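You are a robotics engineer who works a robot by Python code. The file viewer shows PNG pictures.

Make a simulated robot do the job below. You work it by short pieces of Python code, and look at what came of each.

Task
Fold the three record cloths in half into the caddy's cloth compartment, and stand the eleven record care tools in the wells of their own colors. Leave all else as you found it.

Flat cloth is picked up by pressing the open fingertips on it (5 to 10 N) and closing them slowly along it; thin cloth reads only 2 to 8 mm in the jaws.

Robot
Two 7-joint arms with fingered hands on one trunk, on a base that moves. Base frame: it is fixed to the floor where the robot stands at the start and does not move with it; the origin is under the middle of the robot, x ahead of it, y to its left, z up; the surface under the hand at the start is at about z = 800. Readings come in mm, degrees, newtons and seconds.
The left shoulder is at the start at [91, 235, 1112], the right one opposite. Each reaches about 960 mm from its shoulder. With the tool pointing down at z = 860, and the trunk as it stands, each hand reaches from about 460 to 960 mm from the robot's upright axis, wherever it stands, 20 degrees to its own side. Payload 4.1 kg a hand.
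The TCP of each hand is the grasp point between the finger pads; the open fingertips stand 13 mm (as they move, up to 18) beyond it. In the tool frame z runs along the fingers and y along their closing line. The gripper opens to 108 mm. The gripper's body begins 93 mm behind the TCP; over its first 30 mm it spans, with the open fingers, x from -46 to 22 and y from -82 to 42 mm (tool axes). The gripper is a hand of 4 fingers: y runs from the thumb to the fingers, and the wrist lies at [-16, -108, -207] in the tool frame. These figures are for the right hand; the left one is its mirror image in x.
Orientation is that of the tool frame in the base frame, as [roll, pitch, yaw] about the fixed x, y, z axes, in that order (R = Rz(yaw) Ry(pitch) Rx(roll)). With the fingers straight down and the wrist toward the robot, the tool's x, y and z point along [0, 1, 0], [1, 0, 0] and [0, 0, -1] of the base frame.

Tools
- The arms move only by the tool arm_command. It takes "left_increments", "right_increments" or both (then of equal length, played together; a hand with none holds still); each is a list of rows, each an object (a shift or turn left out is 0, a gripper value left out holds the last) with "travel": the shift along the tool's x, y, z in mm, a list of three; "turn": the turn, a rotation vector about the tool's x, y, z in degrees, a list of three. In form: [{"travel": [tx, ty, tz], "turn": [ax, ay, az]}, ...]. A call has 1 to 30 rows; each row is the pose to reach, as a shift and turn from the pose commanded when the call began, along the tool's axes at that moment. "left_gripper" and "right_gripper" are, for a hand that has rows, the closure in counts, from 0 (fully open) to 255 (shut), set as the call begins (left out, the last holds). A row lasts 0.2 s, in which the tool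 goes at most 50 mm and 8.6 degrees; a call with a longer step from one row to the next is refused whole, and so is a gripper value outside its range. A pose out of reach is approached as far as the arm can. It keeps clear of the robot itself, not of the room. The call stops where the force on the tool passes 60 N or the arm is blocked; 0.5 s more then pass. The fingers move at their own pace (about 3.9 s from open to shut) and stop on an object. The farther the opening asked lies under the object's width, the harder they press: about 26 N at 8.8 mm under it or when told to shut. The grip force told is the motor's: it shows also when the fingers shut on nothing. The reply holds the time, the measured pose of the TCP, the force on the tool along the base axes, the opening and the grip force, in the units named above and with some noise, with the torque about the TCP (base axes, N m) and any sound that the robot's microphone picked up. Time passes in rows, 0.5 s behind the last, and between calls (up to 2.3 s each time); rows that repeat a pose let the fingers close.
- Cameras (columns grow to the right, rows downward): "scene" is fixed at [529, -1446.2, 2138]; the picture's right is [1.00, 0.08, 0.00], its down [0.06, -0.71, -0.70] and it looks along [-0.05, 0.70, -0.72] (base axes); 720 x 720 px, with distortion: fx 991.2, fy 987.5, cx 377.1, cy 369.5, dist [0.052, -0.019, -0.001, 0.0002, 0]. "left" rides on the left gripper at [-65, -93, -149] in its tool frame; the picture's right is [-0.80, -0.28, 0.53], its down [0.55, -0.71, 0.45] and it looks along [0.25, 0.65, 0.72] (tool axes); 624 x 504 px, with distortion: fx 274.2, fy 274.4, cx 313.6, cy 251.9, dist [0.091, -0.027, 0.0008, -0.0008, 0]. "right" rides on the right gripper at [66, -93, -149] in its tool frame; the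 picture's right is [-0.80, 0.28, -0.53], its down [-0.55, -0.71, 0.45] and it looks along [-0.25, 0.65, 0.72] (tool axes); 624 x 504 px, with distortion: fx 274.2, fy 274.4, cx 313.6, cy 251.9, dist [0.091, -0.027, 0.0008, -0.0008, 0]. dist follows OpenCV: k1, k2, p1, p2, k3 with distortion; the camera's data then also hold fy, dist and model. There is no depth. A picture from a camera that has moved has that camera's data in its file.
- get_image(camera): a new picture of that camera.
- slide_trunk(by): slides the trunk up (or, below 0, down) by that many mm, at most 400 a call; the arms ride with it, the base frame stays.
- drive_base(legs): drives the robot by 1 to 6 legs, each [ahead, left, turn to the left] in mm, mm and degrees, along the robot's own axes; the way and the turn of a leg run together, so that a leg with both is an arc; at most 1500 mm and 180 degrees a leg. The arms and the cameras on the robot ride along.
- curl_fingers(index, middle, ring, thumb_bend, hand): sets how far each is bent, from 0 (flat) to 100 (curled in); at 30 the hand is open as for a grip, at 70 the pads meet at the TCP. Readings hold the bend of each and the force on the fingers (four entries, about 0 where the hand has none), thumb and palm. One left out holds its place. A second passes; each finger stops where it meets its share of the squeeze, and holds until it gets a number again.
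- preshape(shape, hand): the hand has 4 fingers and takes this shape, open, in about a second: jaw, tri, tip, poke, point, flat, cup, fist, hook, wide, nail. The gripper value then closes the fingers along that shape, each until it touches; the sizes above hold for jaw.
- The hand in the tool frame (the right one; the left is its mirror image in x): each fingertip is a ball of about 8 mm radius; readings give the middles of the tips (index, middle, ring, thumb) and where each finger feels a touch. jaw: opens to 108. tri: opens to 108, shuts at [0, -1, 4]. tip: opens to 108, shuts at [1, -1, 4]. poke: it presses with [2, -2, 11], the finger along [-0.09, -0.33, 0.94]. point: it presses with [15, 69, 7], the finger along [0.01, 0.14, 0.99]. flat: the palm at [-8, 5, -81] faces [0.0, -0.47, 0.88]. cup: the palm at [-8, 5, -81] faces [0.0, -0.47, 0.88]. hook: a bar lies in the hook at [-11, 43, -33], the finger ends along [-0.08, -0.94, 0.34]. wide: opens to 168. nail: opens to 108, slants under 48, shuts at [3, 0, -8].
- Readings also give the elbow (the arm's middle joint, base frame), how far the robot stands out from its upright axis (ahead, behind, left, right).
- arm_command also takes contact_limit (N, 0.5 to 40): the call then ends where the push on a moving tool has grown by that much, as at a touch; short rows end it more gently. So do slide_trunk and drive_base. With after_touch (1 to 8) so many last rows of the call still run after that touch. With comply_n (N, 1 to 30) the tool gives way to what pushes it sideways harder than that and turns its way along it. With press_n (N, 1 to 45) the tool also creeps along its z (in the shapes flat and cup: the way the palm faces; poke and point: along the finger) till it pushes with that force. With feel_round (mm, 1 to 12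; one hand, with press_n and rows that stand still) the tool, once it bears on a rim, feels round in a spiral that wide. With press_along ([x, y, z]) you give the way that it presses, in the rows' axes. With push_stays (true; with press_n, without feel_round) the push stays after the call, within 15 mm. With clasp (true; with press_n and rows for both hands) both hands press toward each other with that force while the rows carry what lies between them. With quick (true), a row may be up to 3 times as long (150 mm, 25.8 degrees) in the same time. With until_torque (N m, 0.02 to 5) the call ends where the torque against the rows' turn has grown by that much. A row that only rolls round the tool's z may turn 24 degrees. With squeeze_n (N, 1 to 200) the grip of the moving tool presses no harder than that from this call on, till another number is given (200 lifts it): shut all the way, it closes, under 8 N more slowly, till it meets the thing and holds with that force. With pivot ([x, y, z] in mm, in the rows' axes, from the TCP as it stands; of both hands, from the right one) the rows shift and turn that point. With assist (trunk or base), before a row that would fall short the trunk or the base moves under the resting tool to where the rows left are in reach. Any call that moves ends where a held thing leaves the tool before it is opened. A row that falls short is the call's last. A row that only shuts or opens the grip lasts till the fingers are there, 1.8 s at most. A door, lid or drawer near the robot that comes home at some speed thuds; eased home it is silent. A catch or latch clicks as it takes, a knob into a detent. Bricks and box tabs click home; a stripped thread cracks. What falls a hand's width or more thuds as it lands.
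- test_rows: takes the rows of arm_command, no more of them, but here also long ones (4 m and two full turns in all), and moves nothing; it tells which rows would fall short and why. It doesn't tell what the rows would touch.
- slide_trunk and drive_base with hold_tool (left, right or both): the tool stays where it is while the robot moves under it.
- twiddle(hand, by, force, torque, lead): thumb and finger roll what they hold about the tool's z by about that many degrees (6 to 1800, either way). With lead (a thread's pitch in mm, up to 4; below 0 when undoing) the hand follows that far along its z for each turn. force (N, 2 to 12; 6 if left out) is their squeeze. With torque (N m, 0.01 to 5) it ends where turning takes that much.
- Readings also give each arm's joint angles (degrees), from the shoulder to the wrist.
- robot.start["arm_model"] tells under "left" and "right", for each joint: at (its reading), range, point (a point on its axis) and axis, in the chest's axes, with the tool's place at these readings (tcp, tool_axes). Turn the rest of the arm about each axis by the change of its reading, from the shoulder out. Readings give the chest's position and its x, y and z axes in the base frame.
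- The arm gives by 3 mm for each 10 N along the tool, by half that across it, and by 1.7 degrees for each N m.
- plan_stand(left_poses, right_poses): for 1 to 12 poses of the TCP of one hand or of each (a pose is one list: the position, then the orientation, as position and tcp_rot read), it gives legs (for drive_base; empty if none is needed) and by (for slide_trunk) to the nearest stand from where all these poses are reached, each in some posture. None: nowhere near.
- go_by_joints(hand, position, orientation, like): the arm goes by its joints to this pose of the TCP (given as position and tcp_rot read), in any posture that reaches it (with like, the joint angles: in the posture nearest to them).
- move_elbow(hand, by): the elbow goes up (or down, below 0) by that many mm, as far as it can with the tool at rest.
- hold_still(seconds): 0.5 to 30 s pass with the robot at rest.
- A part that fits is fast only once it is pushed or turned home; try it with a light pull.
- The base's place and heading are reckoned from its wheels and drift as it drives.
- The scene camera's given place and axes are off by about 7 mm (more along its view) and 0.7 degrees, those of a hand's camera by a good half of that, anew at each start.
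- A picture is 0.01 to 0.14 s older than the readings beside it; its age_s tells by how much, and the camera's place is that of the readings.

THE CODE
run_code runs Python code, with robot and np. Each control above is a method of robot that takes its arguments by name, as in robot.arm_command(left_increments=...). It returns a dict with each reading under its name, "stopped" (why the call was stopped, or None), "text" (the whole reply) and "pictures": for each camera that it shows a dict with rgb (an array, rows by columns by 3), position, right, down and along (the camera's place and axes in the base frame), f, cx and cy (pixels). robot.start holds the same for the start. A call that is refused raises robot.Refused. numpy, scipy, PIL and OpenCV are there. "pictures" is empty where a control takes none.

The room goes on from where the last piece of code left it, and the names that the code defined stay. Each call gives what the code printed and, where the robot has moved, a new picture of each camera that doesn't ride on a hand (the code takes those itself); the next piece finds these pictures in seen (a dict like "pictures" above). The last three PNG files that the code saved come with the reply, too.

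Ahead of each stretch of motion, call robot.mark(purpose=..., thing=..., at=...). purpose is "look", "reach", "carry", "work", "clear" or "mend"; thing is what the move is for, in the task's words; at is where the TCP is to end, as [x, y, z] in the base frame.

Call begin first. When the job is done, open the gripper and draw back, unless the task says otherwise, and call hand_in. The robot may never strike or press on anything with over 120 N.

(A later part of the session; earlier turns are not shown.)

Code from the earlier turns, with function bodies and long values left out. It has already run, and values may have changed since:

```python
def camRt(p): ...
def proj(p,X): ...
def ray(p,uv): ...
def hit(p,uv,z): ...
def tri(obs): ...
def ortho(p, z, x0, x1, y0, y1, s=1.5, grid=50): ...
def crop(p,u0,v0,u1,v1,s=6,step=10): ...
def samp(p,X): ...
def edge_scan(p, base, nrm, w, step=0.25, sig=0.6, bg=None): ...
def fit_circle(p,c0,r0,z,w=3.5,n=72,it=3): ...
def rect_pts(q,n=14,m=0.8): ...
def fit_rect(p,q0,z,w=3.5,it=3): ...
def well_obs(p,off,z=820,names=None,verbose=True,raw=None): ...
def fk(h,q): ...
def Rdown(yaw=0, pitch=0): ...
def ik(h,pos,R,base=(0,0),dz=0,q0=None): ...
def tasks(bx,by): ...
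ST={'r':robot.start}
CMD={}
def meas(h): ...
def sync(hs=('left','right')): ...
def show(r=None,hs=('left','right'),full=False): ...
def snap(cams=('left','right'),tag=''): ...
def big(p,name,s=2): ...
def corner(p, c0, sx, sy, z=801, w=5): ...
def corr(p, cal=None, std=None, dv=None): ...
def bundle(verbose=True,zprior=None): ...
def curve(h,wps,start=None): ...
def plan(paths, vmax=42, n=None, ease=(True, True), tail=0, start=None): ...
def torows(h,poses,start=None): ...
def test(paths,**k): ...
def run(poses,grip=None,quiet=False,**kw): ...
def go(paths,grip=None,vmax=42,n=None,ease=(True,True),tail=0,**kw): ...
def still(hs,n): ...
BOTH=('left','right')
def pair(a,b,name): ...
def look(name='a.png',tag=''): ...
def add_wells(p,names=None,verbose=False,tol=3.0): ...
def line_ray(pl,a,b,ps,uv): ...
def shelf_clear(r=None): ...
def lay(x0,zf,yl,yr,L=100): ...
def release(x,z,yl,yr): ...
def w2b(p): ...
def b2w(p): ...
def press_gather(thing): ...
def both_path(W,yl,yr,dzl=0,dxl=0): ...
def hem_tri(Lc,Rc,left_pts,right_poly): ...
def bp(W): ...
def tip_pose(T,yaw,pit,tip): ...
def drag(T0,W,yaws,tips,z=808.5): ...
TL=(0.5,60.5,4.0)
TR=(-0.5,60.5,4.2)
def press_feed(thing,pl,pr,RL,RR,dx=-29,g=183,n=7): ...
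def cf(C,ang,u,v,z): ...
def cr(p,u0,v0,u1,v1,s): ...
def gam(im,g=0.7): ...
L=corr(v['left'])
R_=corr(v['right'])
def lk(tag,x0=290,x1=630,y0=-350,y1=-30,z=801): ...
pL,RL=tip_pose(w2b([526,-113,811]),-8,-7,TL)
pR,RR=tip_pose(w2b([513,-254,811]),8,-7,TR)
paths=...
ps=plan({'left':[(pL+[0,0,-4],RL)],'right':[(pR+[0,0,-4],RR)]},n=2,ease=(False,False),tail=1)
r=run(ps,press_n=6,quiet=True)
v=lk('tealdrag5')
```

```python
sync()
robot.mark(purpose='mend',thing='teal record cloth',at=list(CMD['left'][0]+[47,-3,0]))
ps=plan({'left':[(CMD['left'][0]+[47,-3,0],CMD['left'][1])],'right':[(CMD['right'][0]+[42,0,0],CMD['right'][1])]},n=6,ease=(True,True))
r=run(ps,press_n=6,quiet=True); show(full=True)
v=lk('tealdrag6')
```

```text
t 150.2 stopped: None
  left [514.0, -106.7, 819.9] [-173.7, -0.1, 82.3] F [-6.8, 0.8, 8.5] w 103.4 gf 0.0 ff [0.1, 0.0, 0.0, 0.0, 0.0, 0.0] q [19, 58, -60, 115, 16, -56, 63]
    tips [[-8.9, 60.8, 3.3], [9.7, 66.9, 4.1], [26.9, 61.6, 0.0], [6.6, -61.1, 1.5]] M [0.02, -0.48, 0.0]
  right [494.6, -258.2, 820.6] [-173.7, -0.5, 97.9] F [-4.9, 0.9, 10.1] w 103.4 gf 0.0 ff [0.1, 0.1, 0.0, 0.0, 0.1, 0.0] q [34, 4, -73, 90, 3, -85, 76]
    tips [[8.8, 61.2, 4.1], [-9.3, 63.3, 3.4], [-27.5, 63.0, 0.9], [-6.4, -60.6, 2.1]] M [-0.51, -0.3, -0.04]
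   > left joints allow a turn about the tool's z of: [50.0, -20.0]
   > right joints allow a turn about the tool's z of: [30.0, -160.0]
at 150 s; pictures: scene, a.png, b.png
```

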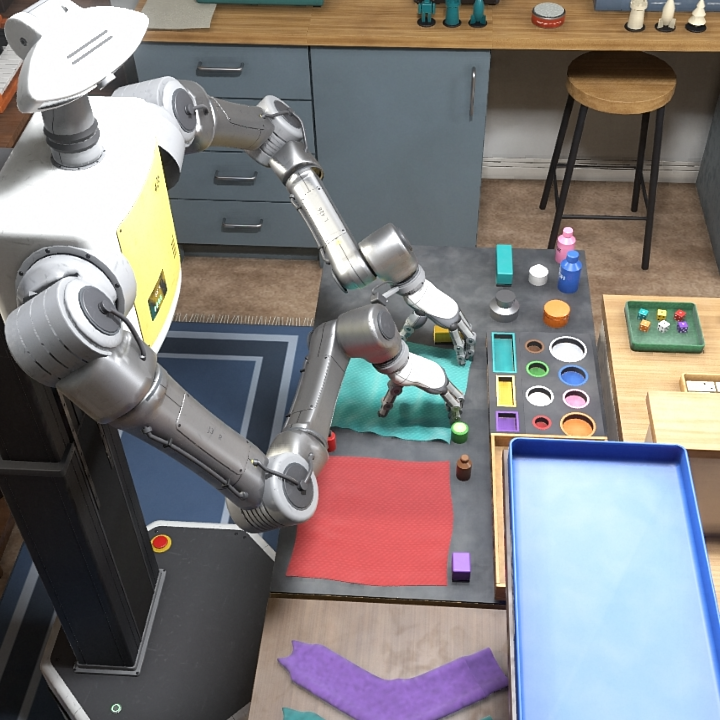

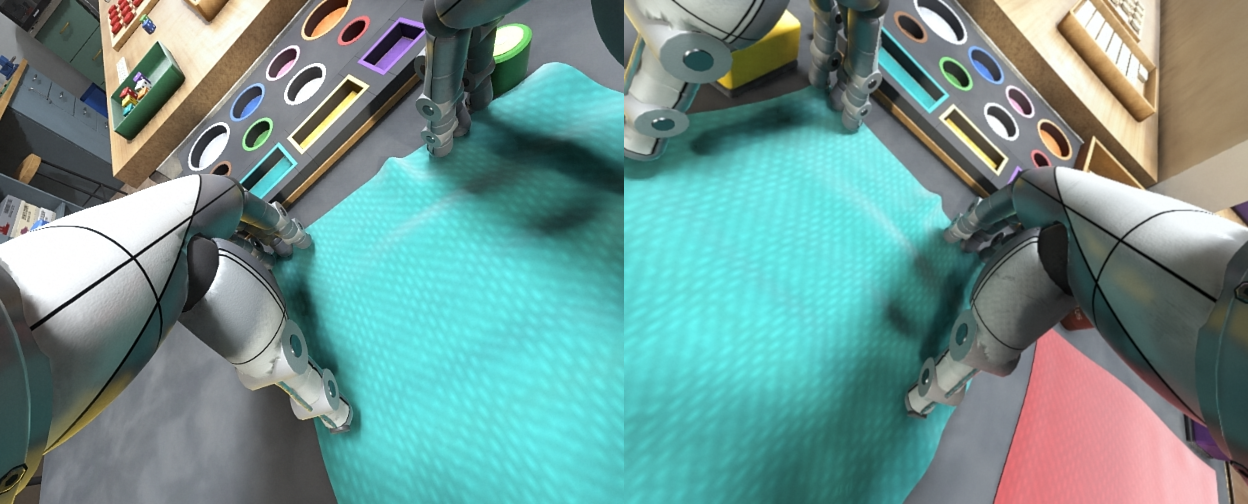

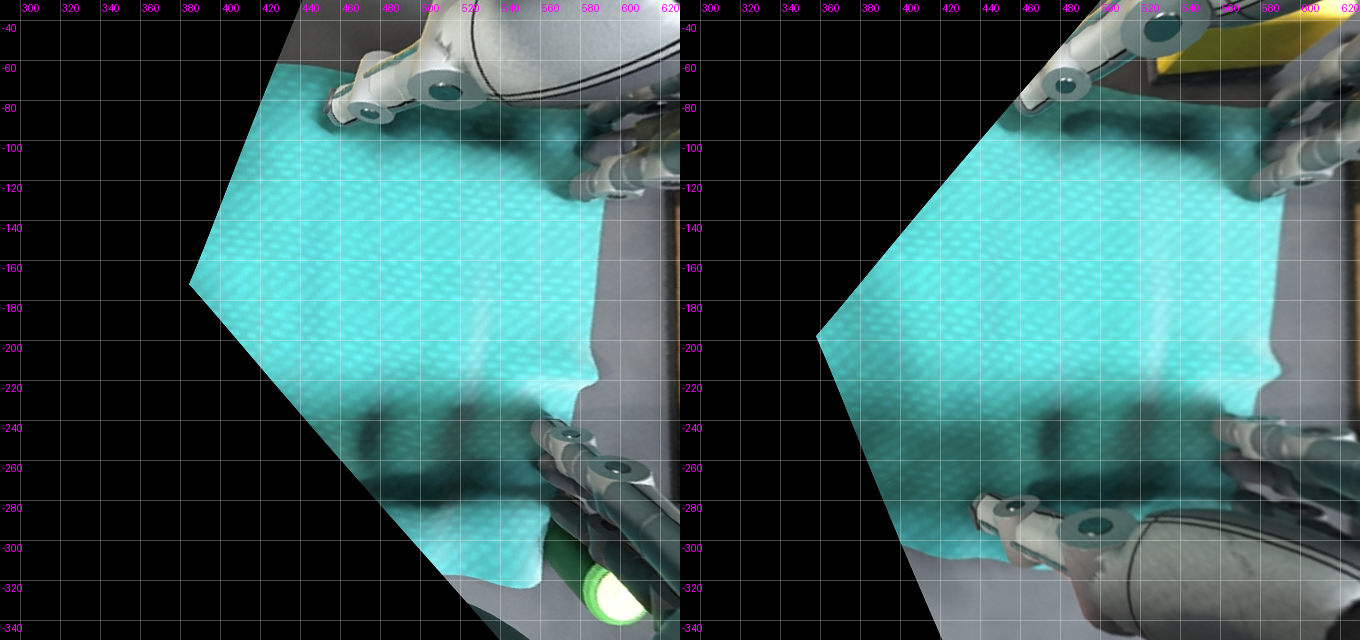

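```python
sync()
pL,RL=tip_pose(w2b([491,-114,827]),-11,1.2,TL); pR,RR=tip_pose(w2b([467,-276,827]),-2,1.2,TR)
print(pL,pR)
robot.mark(purpose='reach',thing='teal record cloth',at=list(pL))
paths={'left':[(CMD['left'][0]+[0,0,18],CMD['left'][1]),((CMD['left'][0]+pL)/2*[1,1,0]+[0,0,846],Rdown(-9.5,-3)),(pL,RL)],
       'right':[(CMD['right'][0]+[0,0,18],CMD['right'][1]),((CMD['right'][0]+pR)/2*[1,1,0]+[0,0,846],Rdown(3,-3)),(pR,RR)]}
r=go(paths,vmax=34); sync()
v=lk('tealhover7')
```

```text
[ 431.58892086 -100.65642176  829.73210633] [ 406.20064275 -271.04635436  829.93206247]
  err left [ 0.6  0.4 -1.8] [-0.3  0.8 -0.1]
  err right [ 1.6 -1.1 -2.1] [-0.3  0.6  0.1]
t 152.0 stopped: None
  left [432.2, -100.3, 827.9] [179.5, 0.4, 78.9] F [0.1, -0.5, 0.5] w 103.7 gf 0.1 ff [0.1, 0.0, 0.1, 0.0, 0.0, 0.0] q [3, 62, -56, 124, -2, -50, 68]
  right [407.8, -272.1, 827.8] [179.4, 0.3, 88.1] F [0.1, -0.4, 1.5] w 103.4 gf 0.1 ff [0.0, 0.1, 0.1, 0.0, 0.1, 0.0] q [25, 4, -82, 100, -14, -98, 89]
   > left joints allow a turn about the tool's z of: [330.0, -30.0]
   > right joints allow a turn about the tool's z of: [20.0, -130.0]
at 152 s; pictures: scene, a.png, b.png
```

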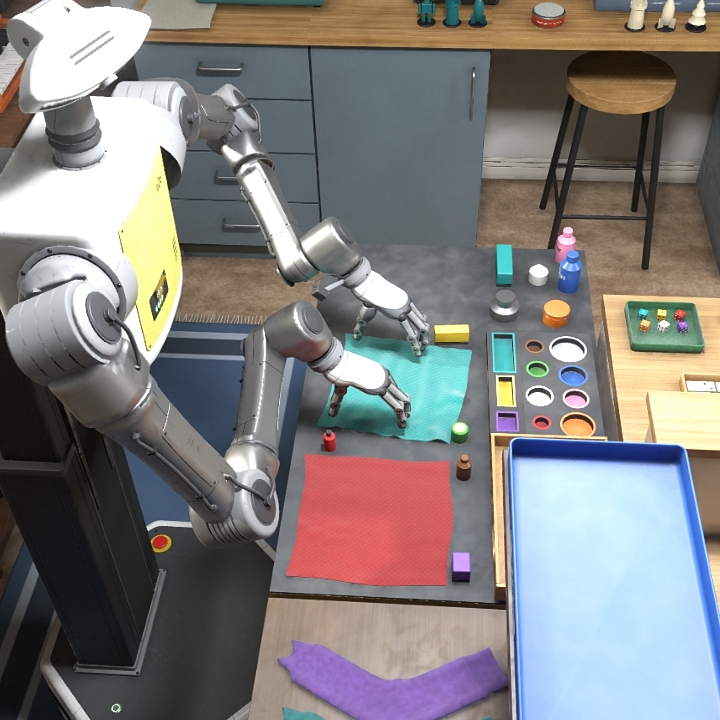

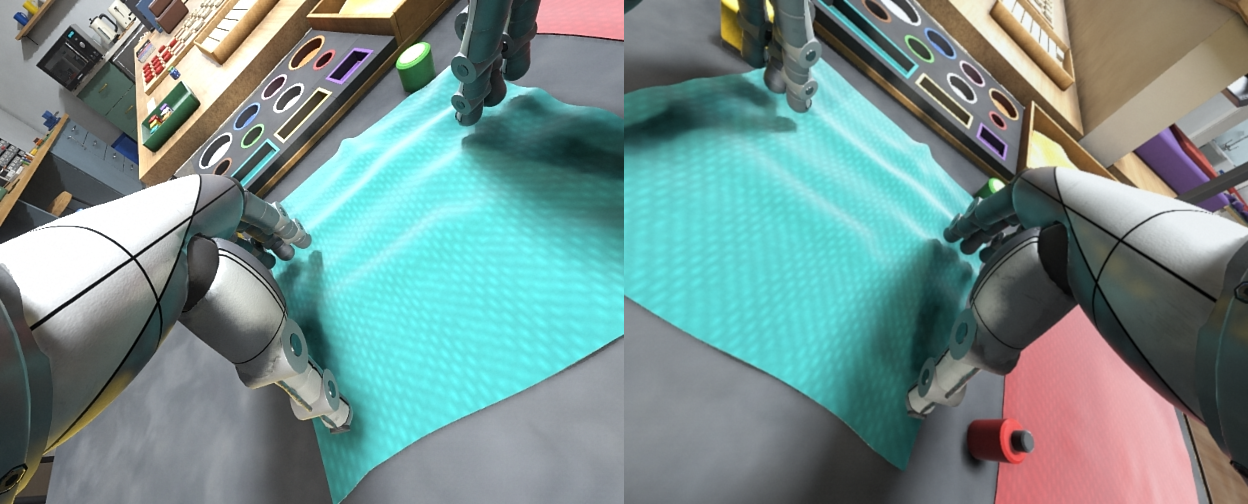

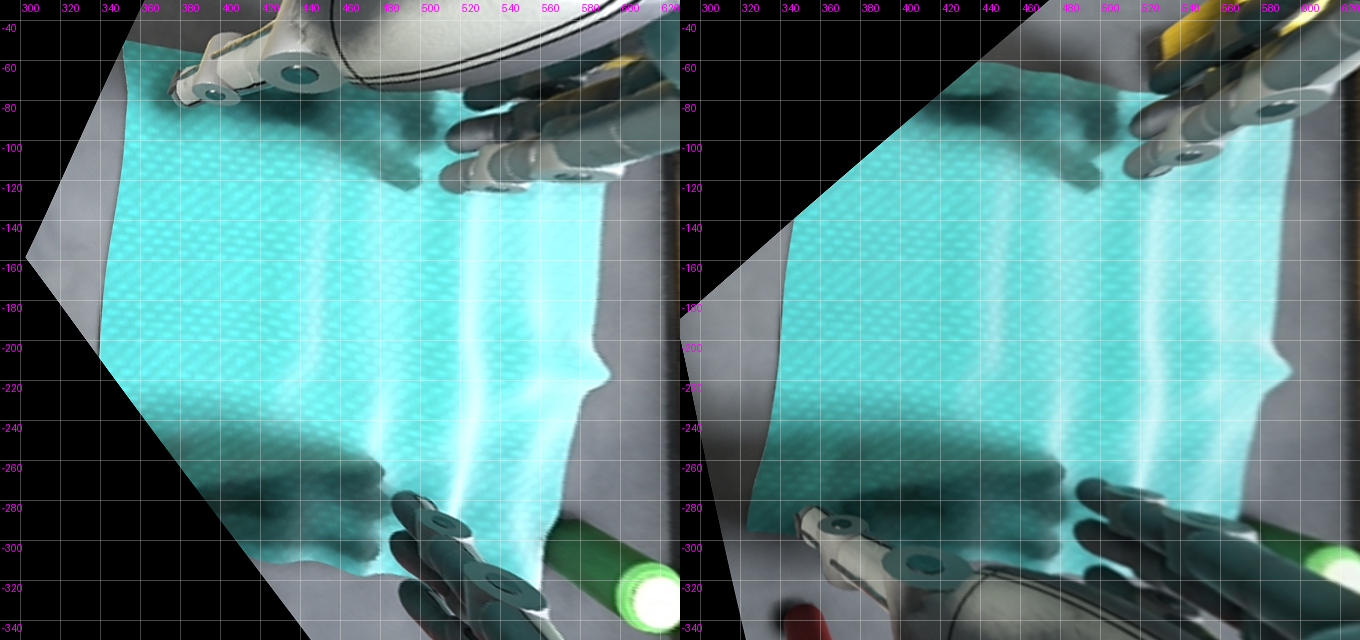

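```python
robot.mark(purpose='work',thing='teal record cloth',at=list(CMD['left'][0]*[1,1,0]+[0,0,812]))
ps=plan({h:[(CMD[h][0]*[1,1,0]+[0,0,811.2],CMD[h][1])] for h in BOTH},n=2,ease=(False,False),tail=3)
r=run(ps,press_n=8,quiet=True); show(full=True)
if min(r['left_ft_force'][2],r['right_ft_force'][2])>5:
    r=robot.curl_fingers(index=50,middle=50,ring=50,hand='left'); ST['r']=r; show(full=True); print(r['left_bend'],r['right_bend'])
v=lk('tealcurl8')
```

```text
t 153.3 stopped: None
  left [432.6, -99.9, 811.7] [178.9, 0.3, 79.1] F [-1.6, -0.1, 10.3] w 103.1 gf 0.1 ff [0.1, 0.1, 0.0, 0.0, 0.0, 0.0] q [2, 60, -55, 121, -4, -48, 68]
    tips [[-8.9, 60.8, 3.3], [9.5, 61.8, 3.6], [26.9, 61.6, 0.0], [6.6, -61.1, 1.5]] M [0.16, -0.42, 0.36]
  right [407.5, -272.2, 813.3] [179.5, 0.4, 88.1] F [0.7, -1.3, 2.2] w 103.4 gf 0.1 ff [0.0, 0.0, 0.0, 0.0, 0.0, 0.1] q [25, 4, -82, 98, -14, -96, 90]
    tips [[8.8, 61.2, 4.1], [-10.8, 61.6, 3.6], [-27.5, 63.0, 0.9], [-6.4, -60.6, 2.1]] M [0.06, 0.24, 0.34]
   > left_mean force: [-1.44, 0.2, 12.72]
   > right_mean force: [0.15, -0.7, 2.27]
   > left joints allow a turn about the tool's z of: [320.0, -30.0]
   > right joints allow a turn about the tool's z of: [20.0, -130.0]
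at 153 s; pictures: scene, a.png, b.png
```

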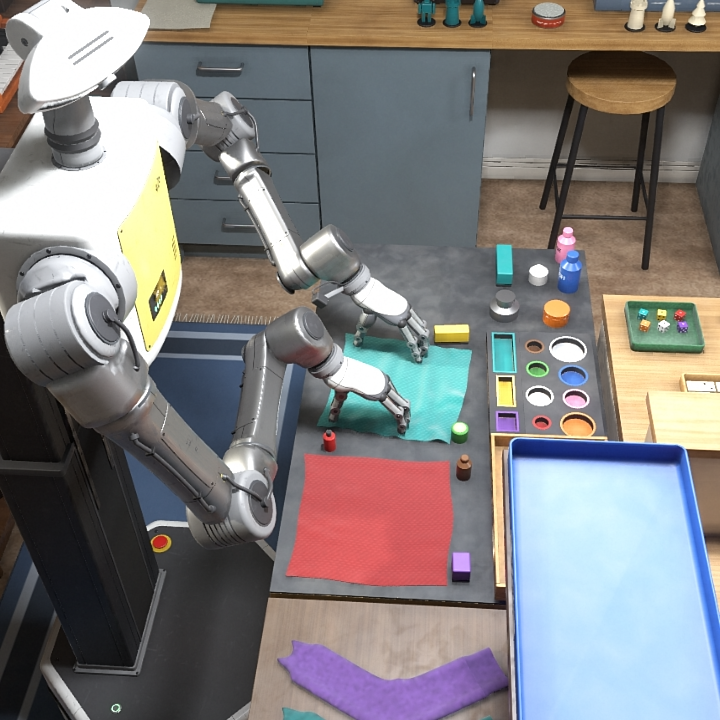

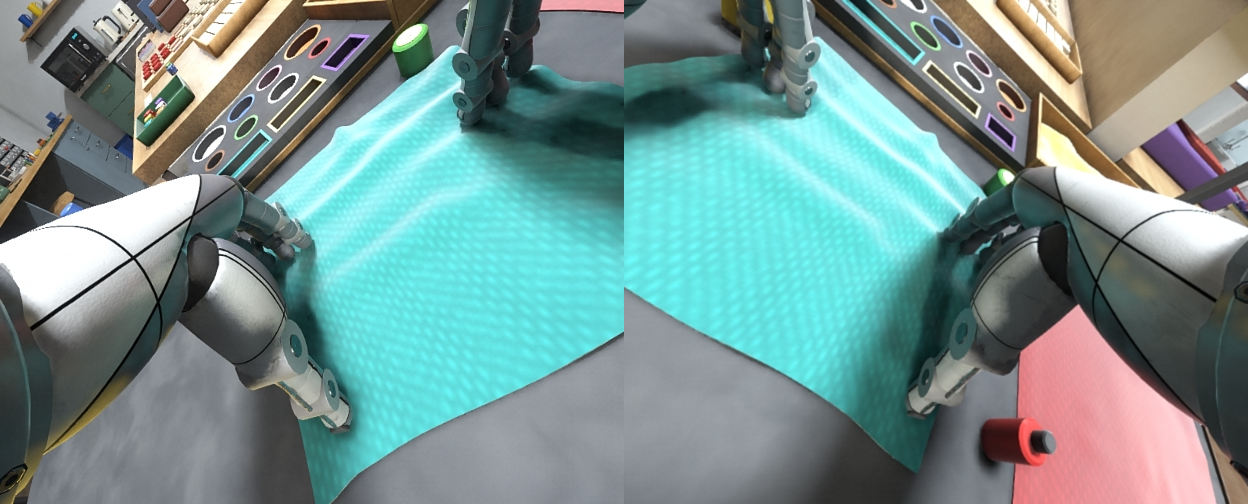

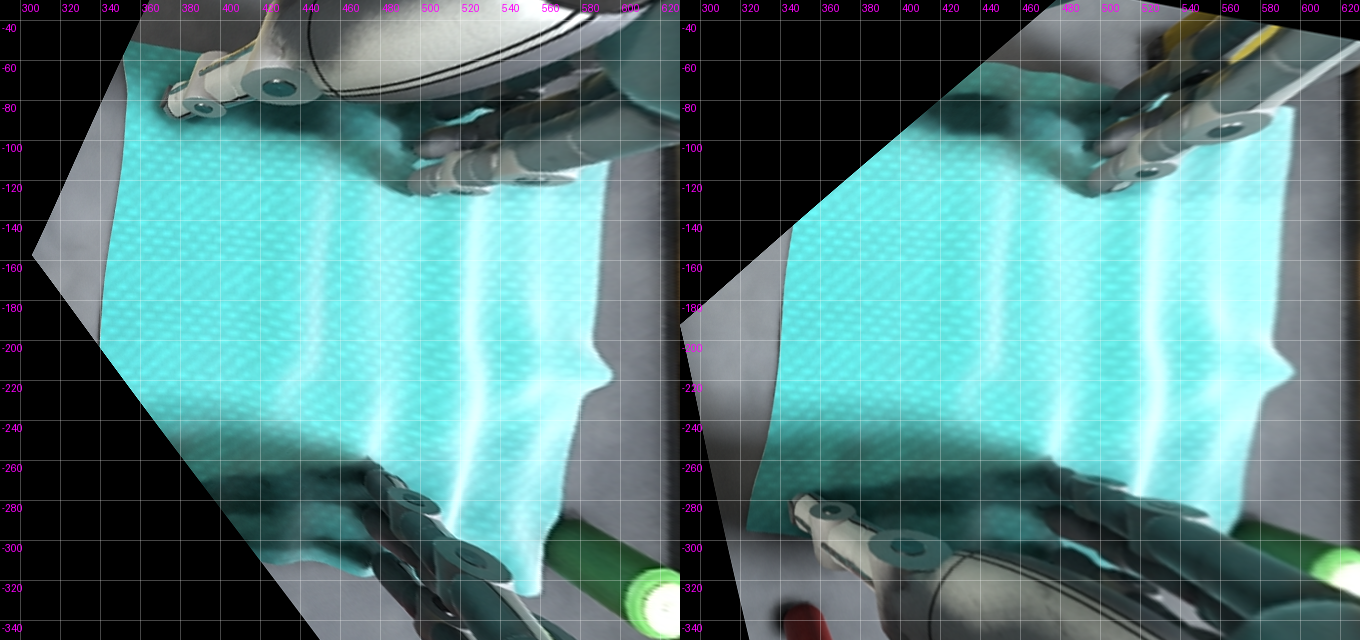

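```python
r=run(still(('right',),3),press_n=8,quiet=True); show(full=True)
if min(r['left_ft_force'][2],r['right_ft_force'][2])>5:
    r=robot.curl_fingers(index=49,middle=49,ring=49,hand='left'); ST['r']=r; show(full=True); print(r['left_bend'],r['right_bend'])
v=lk('tealcurl8')
```

```text
t 154.4 stopped: None
  left [432.6, -99.8, 811.8] [178.8, 0.2, 79.1] F [-2.6, 1.8, 9.1] w 101.8 gf 0.0 ff [0.0, 0.0, 0.0, 0.0, 0.0, 0.1] q [2, 60, -55, 121, -5, -48, 68]
    tips [[-8.9, 60.8, 3.3], [9.5, 61.8, 3.6], [26.9, 61.6, 0.0], [6.2, -60.5, 1.5]] M [0.07, -0.5, 0.25]
  right [407.5, -272.4, 812.0] [179.1, 0.4, 88.1] F [0.0, -1.0, 7.5] w 103.1 gf 0.1 ff [0.1, 0.2, 0.1, 0.0, 0.0, 0.1] q [24, 4, -83, 97, -14, -96, 90]
    tips [[8.8, 61.2, 4.1], [-10.8, 61.6, 3.6], [-27.5, 63.0, 0.9], [-6.4, -60.6, 2.1]] M [0.0, 0.13, 0.33]
   > left_mean force: [-2.12, 0.92, 9.65]
   > right_mean force: [0.52, -1.06, 5.58]
   > right joints allow a turn about the tool's z of: [20.0, -130.0]
t 155.8 stopped: None
  left [435.1, -101.1, 812.7] [178.6, 0.3, 78.8] F [3.8, -0.9, 7.7] w 88.8 gf 0.0 ff [0.0, 0.0, 0.1, 0.0, 0.0, 0.1] q [2, 60, -55, 121, -5, -48, 68]
    tips [[-9.0, 42.6, 4.9], [8.5, 44.5, 3.9], [26.4, 37.1, -0.3], [7.7, -60.6, 1.3]] M [0.1, -0.61, 0.09]
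  right [407.8, -272.6, 812.3] [179.1, 0.4, 88.1] F [-1.2, -0.8, 8.6] w 103.1 gf 0.1 ff [0.0, 0.0, 0.0, 0.0, 0.0, 0.1] q [24, 4, -83, 97, -14, -96, 90]
    tips [[8.8, 61.2, 4.1], [-10.8, 61.6, 3.6], [-27.5, 63.0, 0.9], [-6.6, -58.8, 1.5]] M [-0.03, 0.03, 0.3]
   > left_mean force: [2.18, 0.03, 8.1]
   > right_mean force: [-0.47, -0.71, 7.82]
[44.0, 43.0, 49.0, 33.0] [31.0, 30.0, 30.0, 33.0]
at 156 s; pictures: scene, a.png, b.png
```

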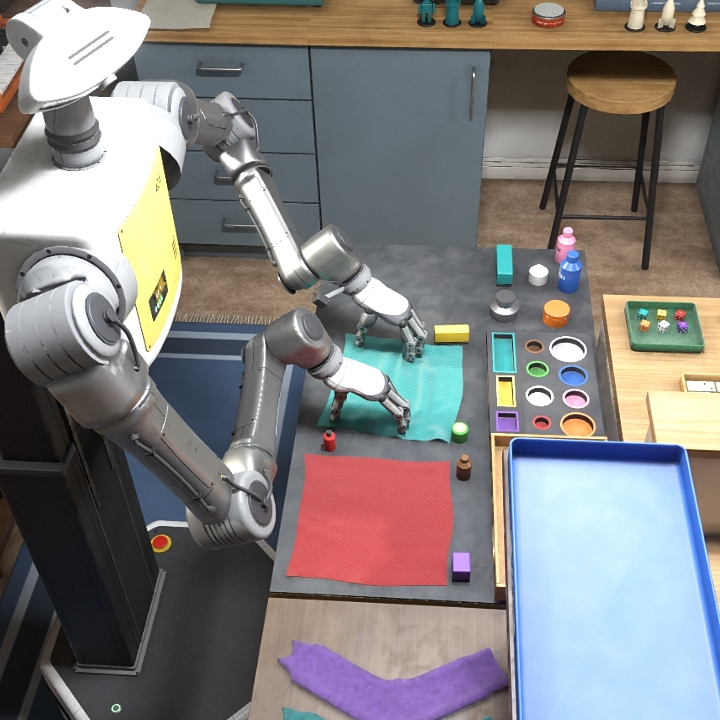

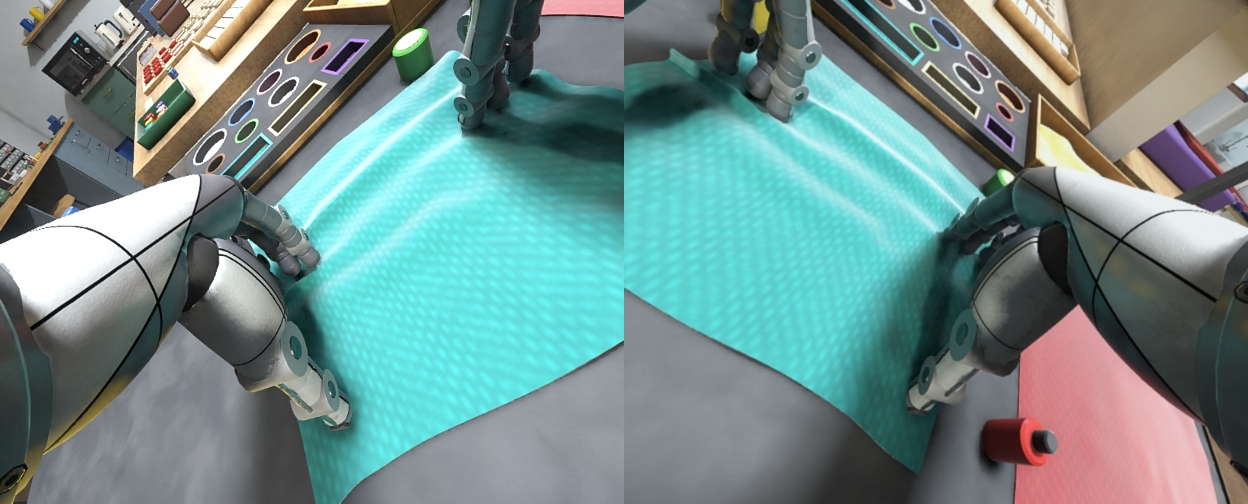

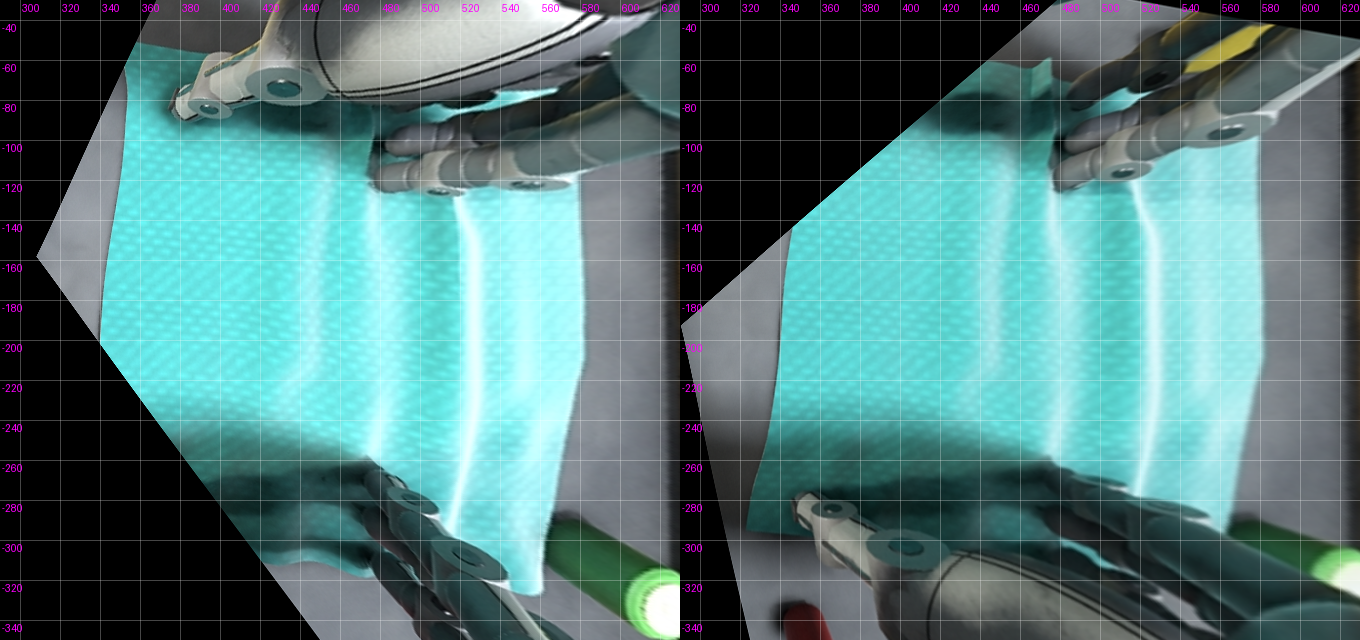

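```python
r=robot.curl_fingers(index=55,middle=55,ring=50,hand='right'); ST['r']=r; show(full=True); print(r['left_bend'],r['right_bend'])
v=lk('tealcurl9')
pair(gam(cr(v['left'],430,20,624,220,4)),gam(cr(v['right'],0,20,194,220,4)),'c.png')
```

```text
t 159.2 stopped: None
  left [435.3, -101.1, 812.6] [178.6, 0.3, 78.8] F [3.7, -0.9, 8.1] w 82.9 gf 0.1 ff [0.1, 0.0, 0.0, 0.0, 0.0, 0.0] q [2, 60, -55, 121, -5, -48, 68]
    tips [[-8.2, 36.3, 3.3], [8.5, 44.5, 3.9], [26.4, 37.1, -0.3], [7.7, -60.6, 1.3]] M [0.13, -0.6, 0.07]
  right [410.1, -272.5, 813.2] [178.7, 0.2, 88.1] F [5.1, -0.1, 8.6] w 82.6 gf 0.0 ff [0.0, 0.0, 0.0, 0.0, 0.0, 0.0] q [25, 4, -83, 97, -15, -96, 90]
    tips [[8.9, 38.7, 4.7], [-9.3, 29.2, 3.5], [-28.5, 34.4, 0.5], [-7.0, -56.9, 1.1]] M [-0.01, -0.13, 0.14]
   > left_mean force: [3.22, -0.79, 8.17]
   > right_mean force: [3.87, -0.54, 8.74]
[49.0, 43.0, 49.0, 33.0] [46.0, 55.0, 50.0, 35.0]
at 159 s; pictures: scene, a.png, b.png, c.png
```

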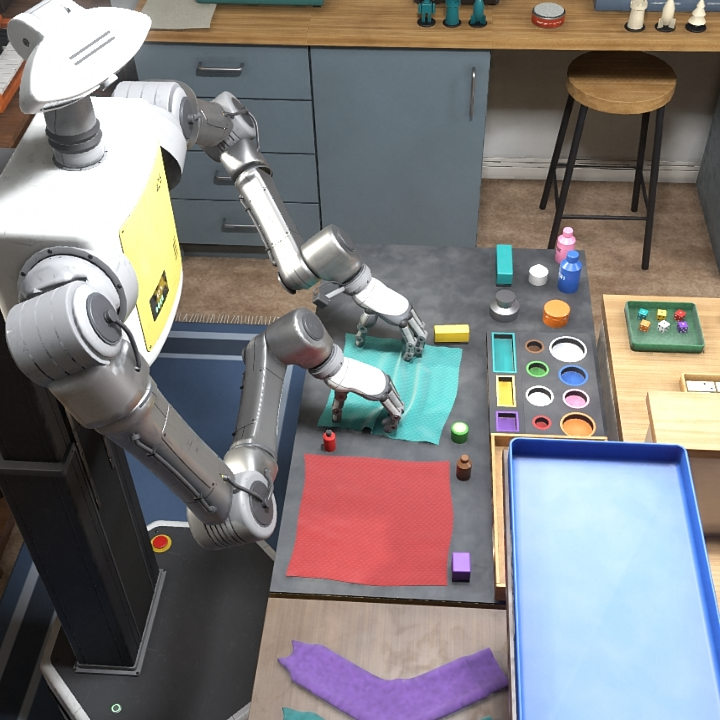

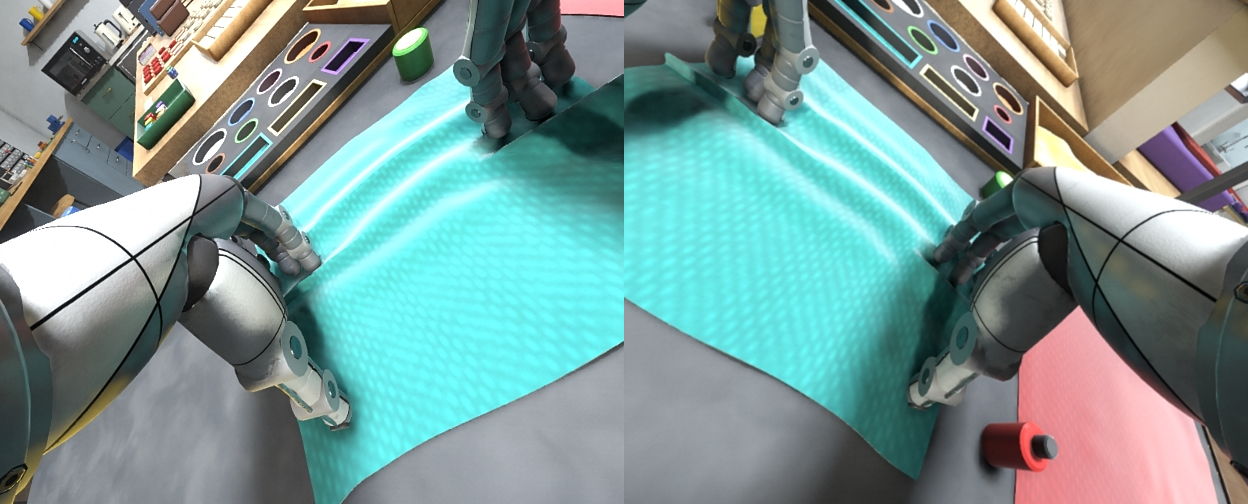

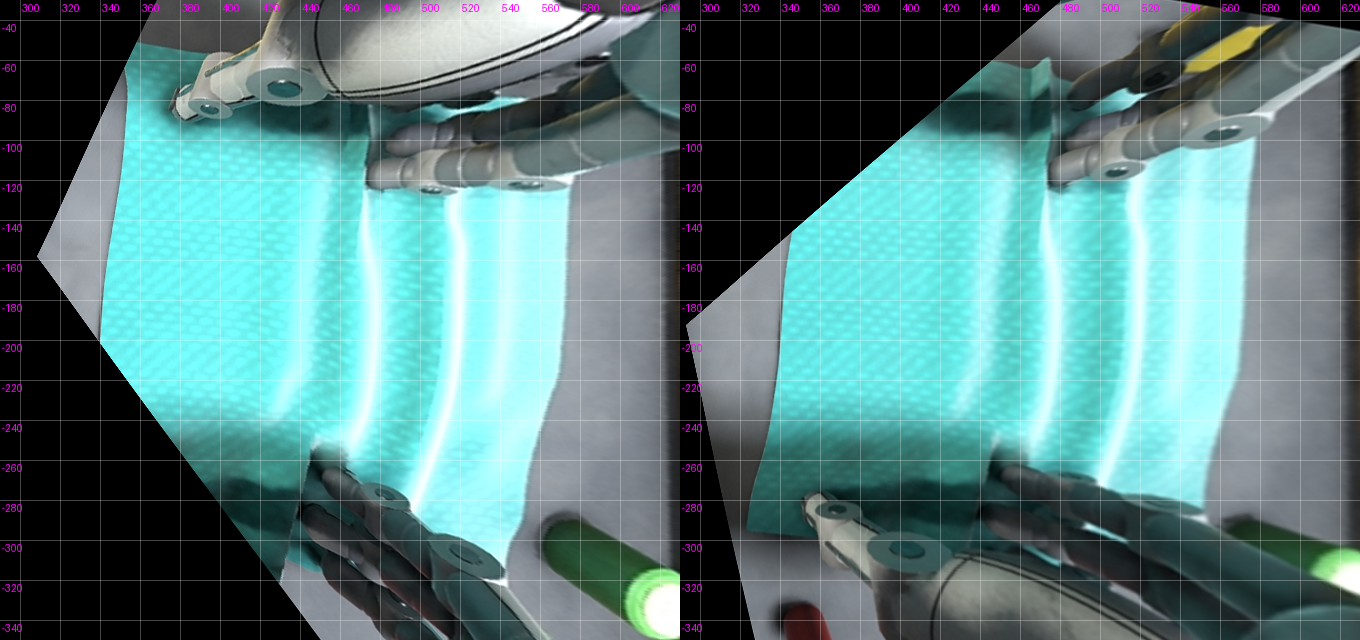

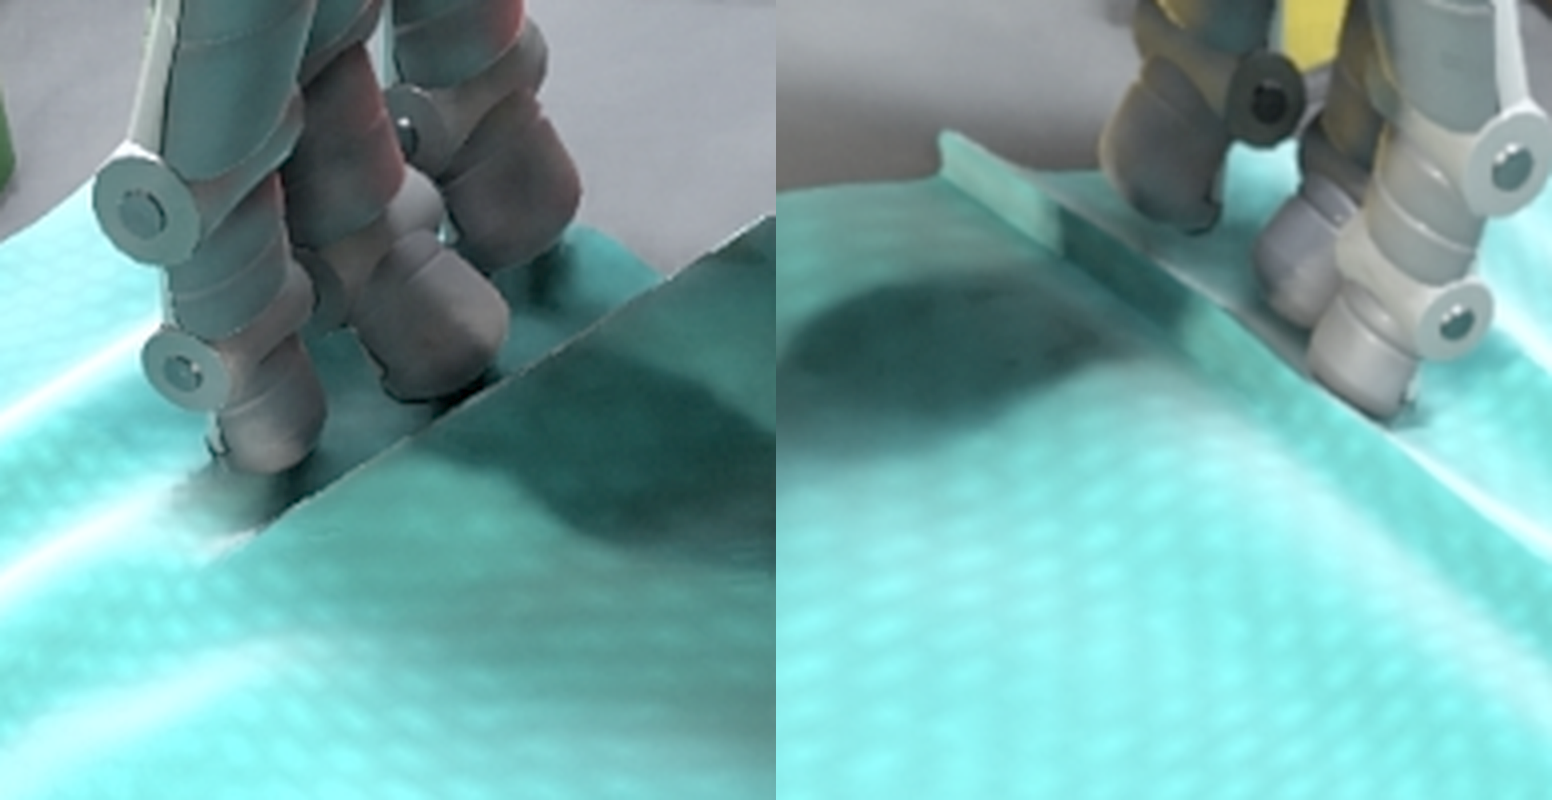

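```python
sc=corr(v['scene']); L=corr(v['left']); R_=corr(v['right'])
gam(ortho(sc,801,300,620,-350,-20,s=3.5,grid=20),0.75).save('a.png')
# crest rays
def xz_line(p,uv):
    return [np.round(hit(p,uv,z),1).tolist() for z in (801,808,815,822)]
for uv in [(43,53),(42,63),(75,53+20),(110,99),(140,117)]: print('R',uv,xz_line(R_,uv))
for uv in [(622,75),(590,95),(555,114),(520,136),(490,155)]: print('L',uv,xz_line(L,uv))
print(L['position'],R_['position'])
```

```text
R (43, 53) [[473.7, -59.0, 801.0], [466.6, -65.5, 808.0], [459.4, -71.9, 815.0], [452.3, -78.4, 822.0]]
R (42, 63) [[466.3, -64.3, 801.0], [459.5, -70.6, 808.0], [452.7, -76.8, 815.0], [445.9, -83.0, 822.0]]
R (75, 73) [[475.0, -75.8, 801.0], [467.8, -81.5, 808.0], [460.6, -87.2, 815.0], [453.4, -93.0, 822.0]]
R (110, 99) [[473.3, -97.5, 801.0], [466.2, -102.3, 808.0], [459.1, -107.0, 815.0], [452.0, -111.8, 822.0]]
R (140, 117) [[475.2, -115.1, 801.0], [468.0, -119.1, 808.0], [460.8, -123.1, 815.0], [453.6, -127.0, 822.0]]
L (622, 75) [[428.9, -320.3, 801.0], [424.5, -312.8, 808.0], [420.2, -305.2, 815.0], [415.8, -297.7, 822.0]]
L (590, 95) [[432.4, -304.8, 801.0], [427.9, -298.0, 808.0], [423.4, -291.1, 815.0], [418.9, -284.3, 822.0]]
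L (555, 114) [[437.9, -288.9, 801.0], [433.2, -282.8, 808.0], [428.4, -276.6, 815.0], [423.7, -270.5, 822.0]]
L (520, 136) [[442.2, -270.0, 801.0], [437.2, -264.7, 808.0], [432.3, -259.4, 815.0], [427.3, -254.1, 822.0]]
L (490, 155) [[446.0, -252.5, 801.0], [440.9, -247.9, 808.0], [435.8, -243.4, 815.0], [430.6, -238.9, 822.0]]
[ 330.061203   -149.4171879   959.76516242] [ 312.97880294 -204.59921679  958.76843404]
at 159 s; pictures: a.png
```

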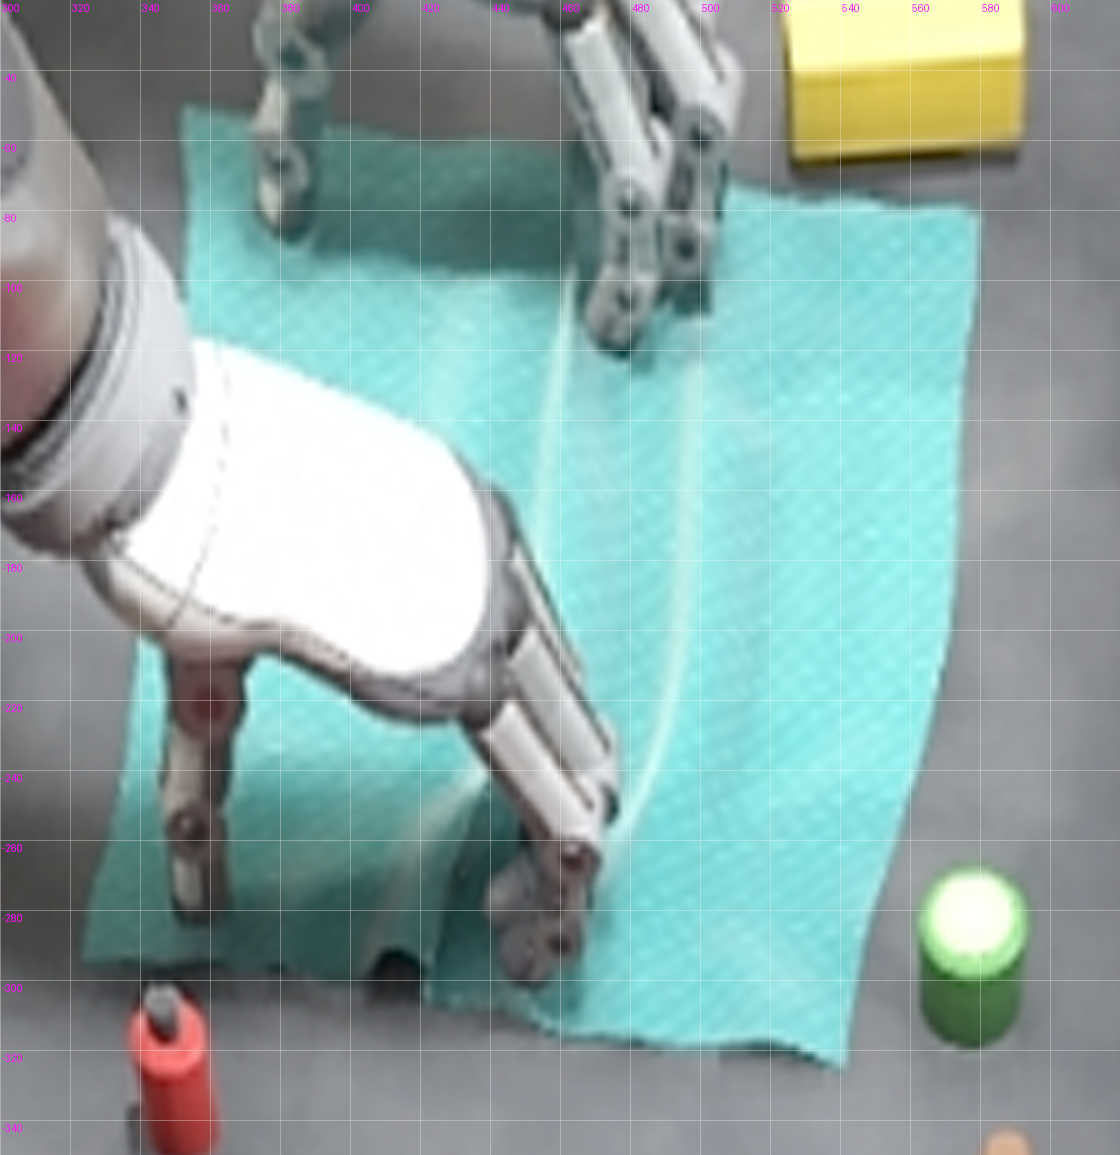

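```python
sync()
pL=w2b([463.5,-101,832]); pR=w2b([431,-271,832]); RL=Rdown(-11,0.3); RR=Rdown(-2.5,0.3)
robot.mark(purpose='reach',thing='teal record cloth',at=list(pL*[1,1,0]+[0,0,812]))
r=go({h:[(CMD[h][0]+[0,0,24],CMD[h][1])] for h in BOTH},n=2,ease=(False,False),quiet=True); sync()
r=go({'left':[(pL,RL)],'right':[(pR,RR)]},grip={'left':198,'right':198},n=8); 
v=lk('tealstr10')
sc=corr(v['scene']); gam(ortho(sc,801,300,620,-350,-20,s=3.5,grid=20),0.75).save('c.png')
```

```text
err left [ 0.4 -0.1  0.4] [-0.1  0.1 -0.1]
  err right [-0.3  0.1  0.1] [ 0.1 -0.   0.2]
t 162.0 stopped: None
  left [464.1, -98.8, 832.4] [179.8, 0.1, 78.9] F [-0.8, -1.1, 0.4] w 24.6 gf 0.1 ff [0.0, 0.0, 0.1, 0.1, 0.0, 0.0] q [7, 62, -56, 122, 3, -51, 66]
  right [430.4, -268.5, 832.1] [179.7, -0.1, 87.7] F [-0.3, -0.3, 1.8] w 25.4 gf 0.0 ff [0.1, 0.0, 0.0, 0.1, 0.0, 0.0] q [26, 3, -79, 98, -12, -97, 87]
   > left joints allow a turn about the tool's z of: [60.0, -30.0]
   > right joints allow a turn about the tool's z of: [20.0, -110.0]
at 162 s; pictures: scene, a.png, b.png, c.png
```

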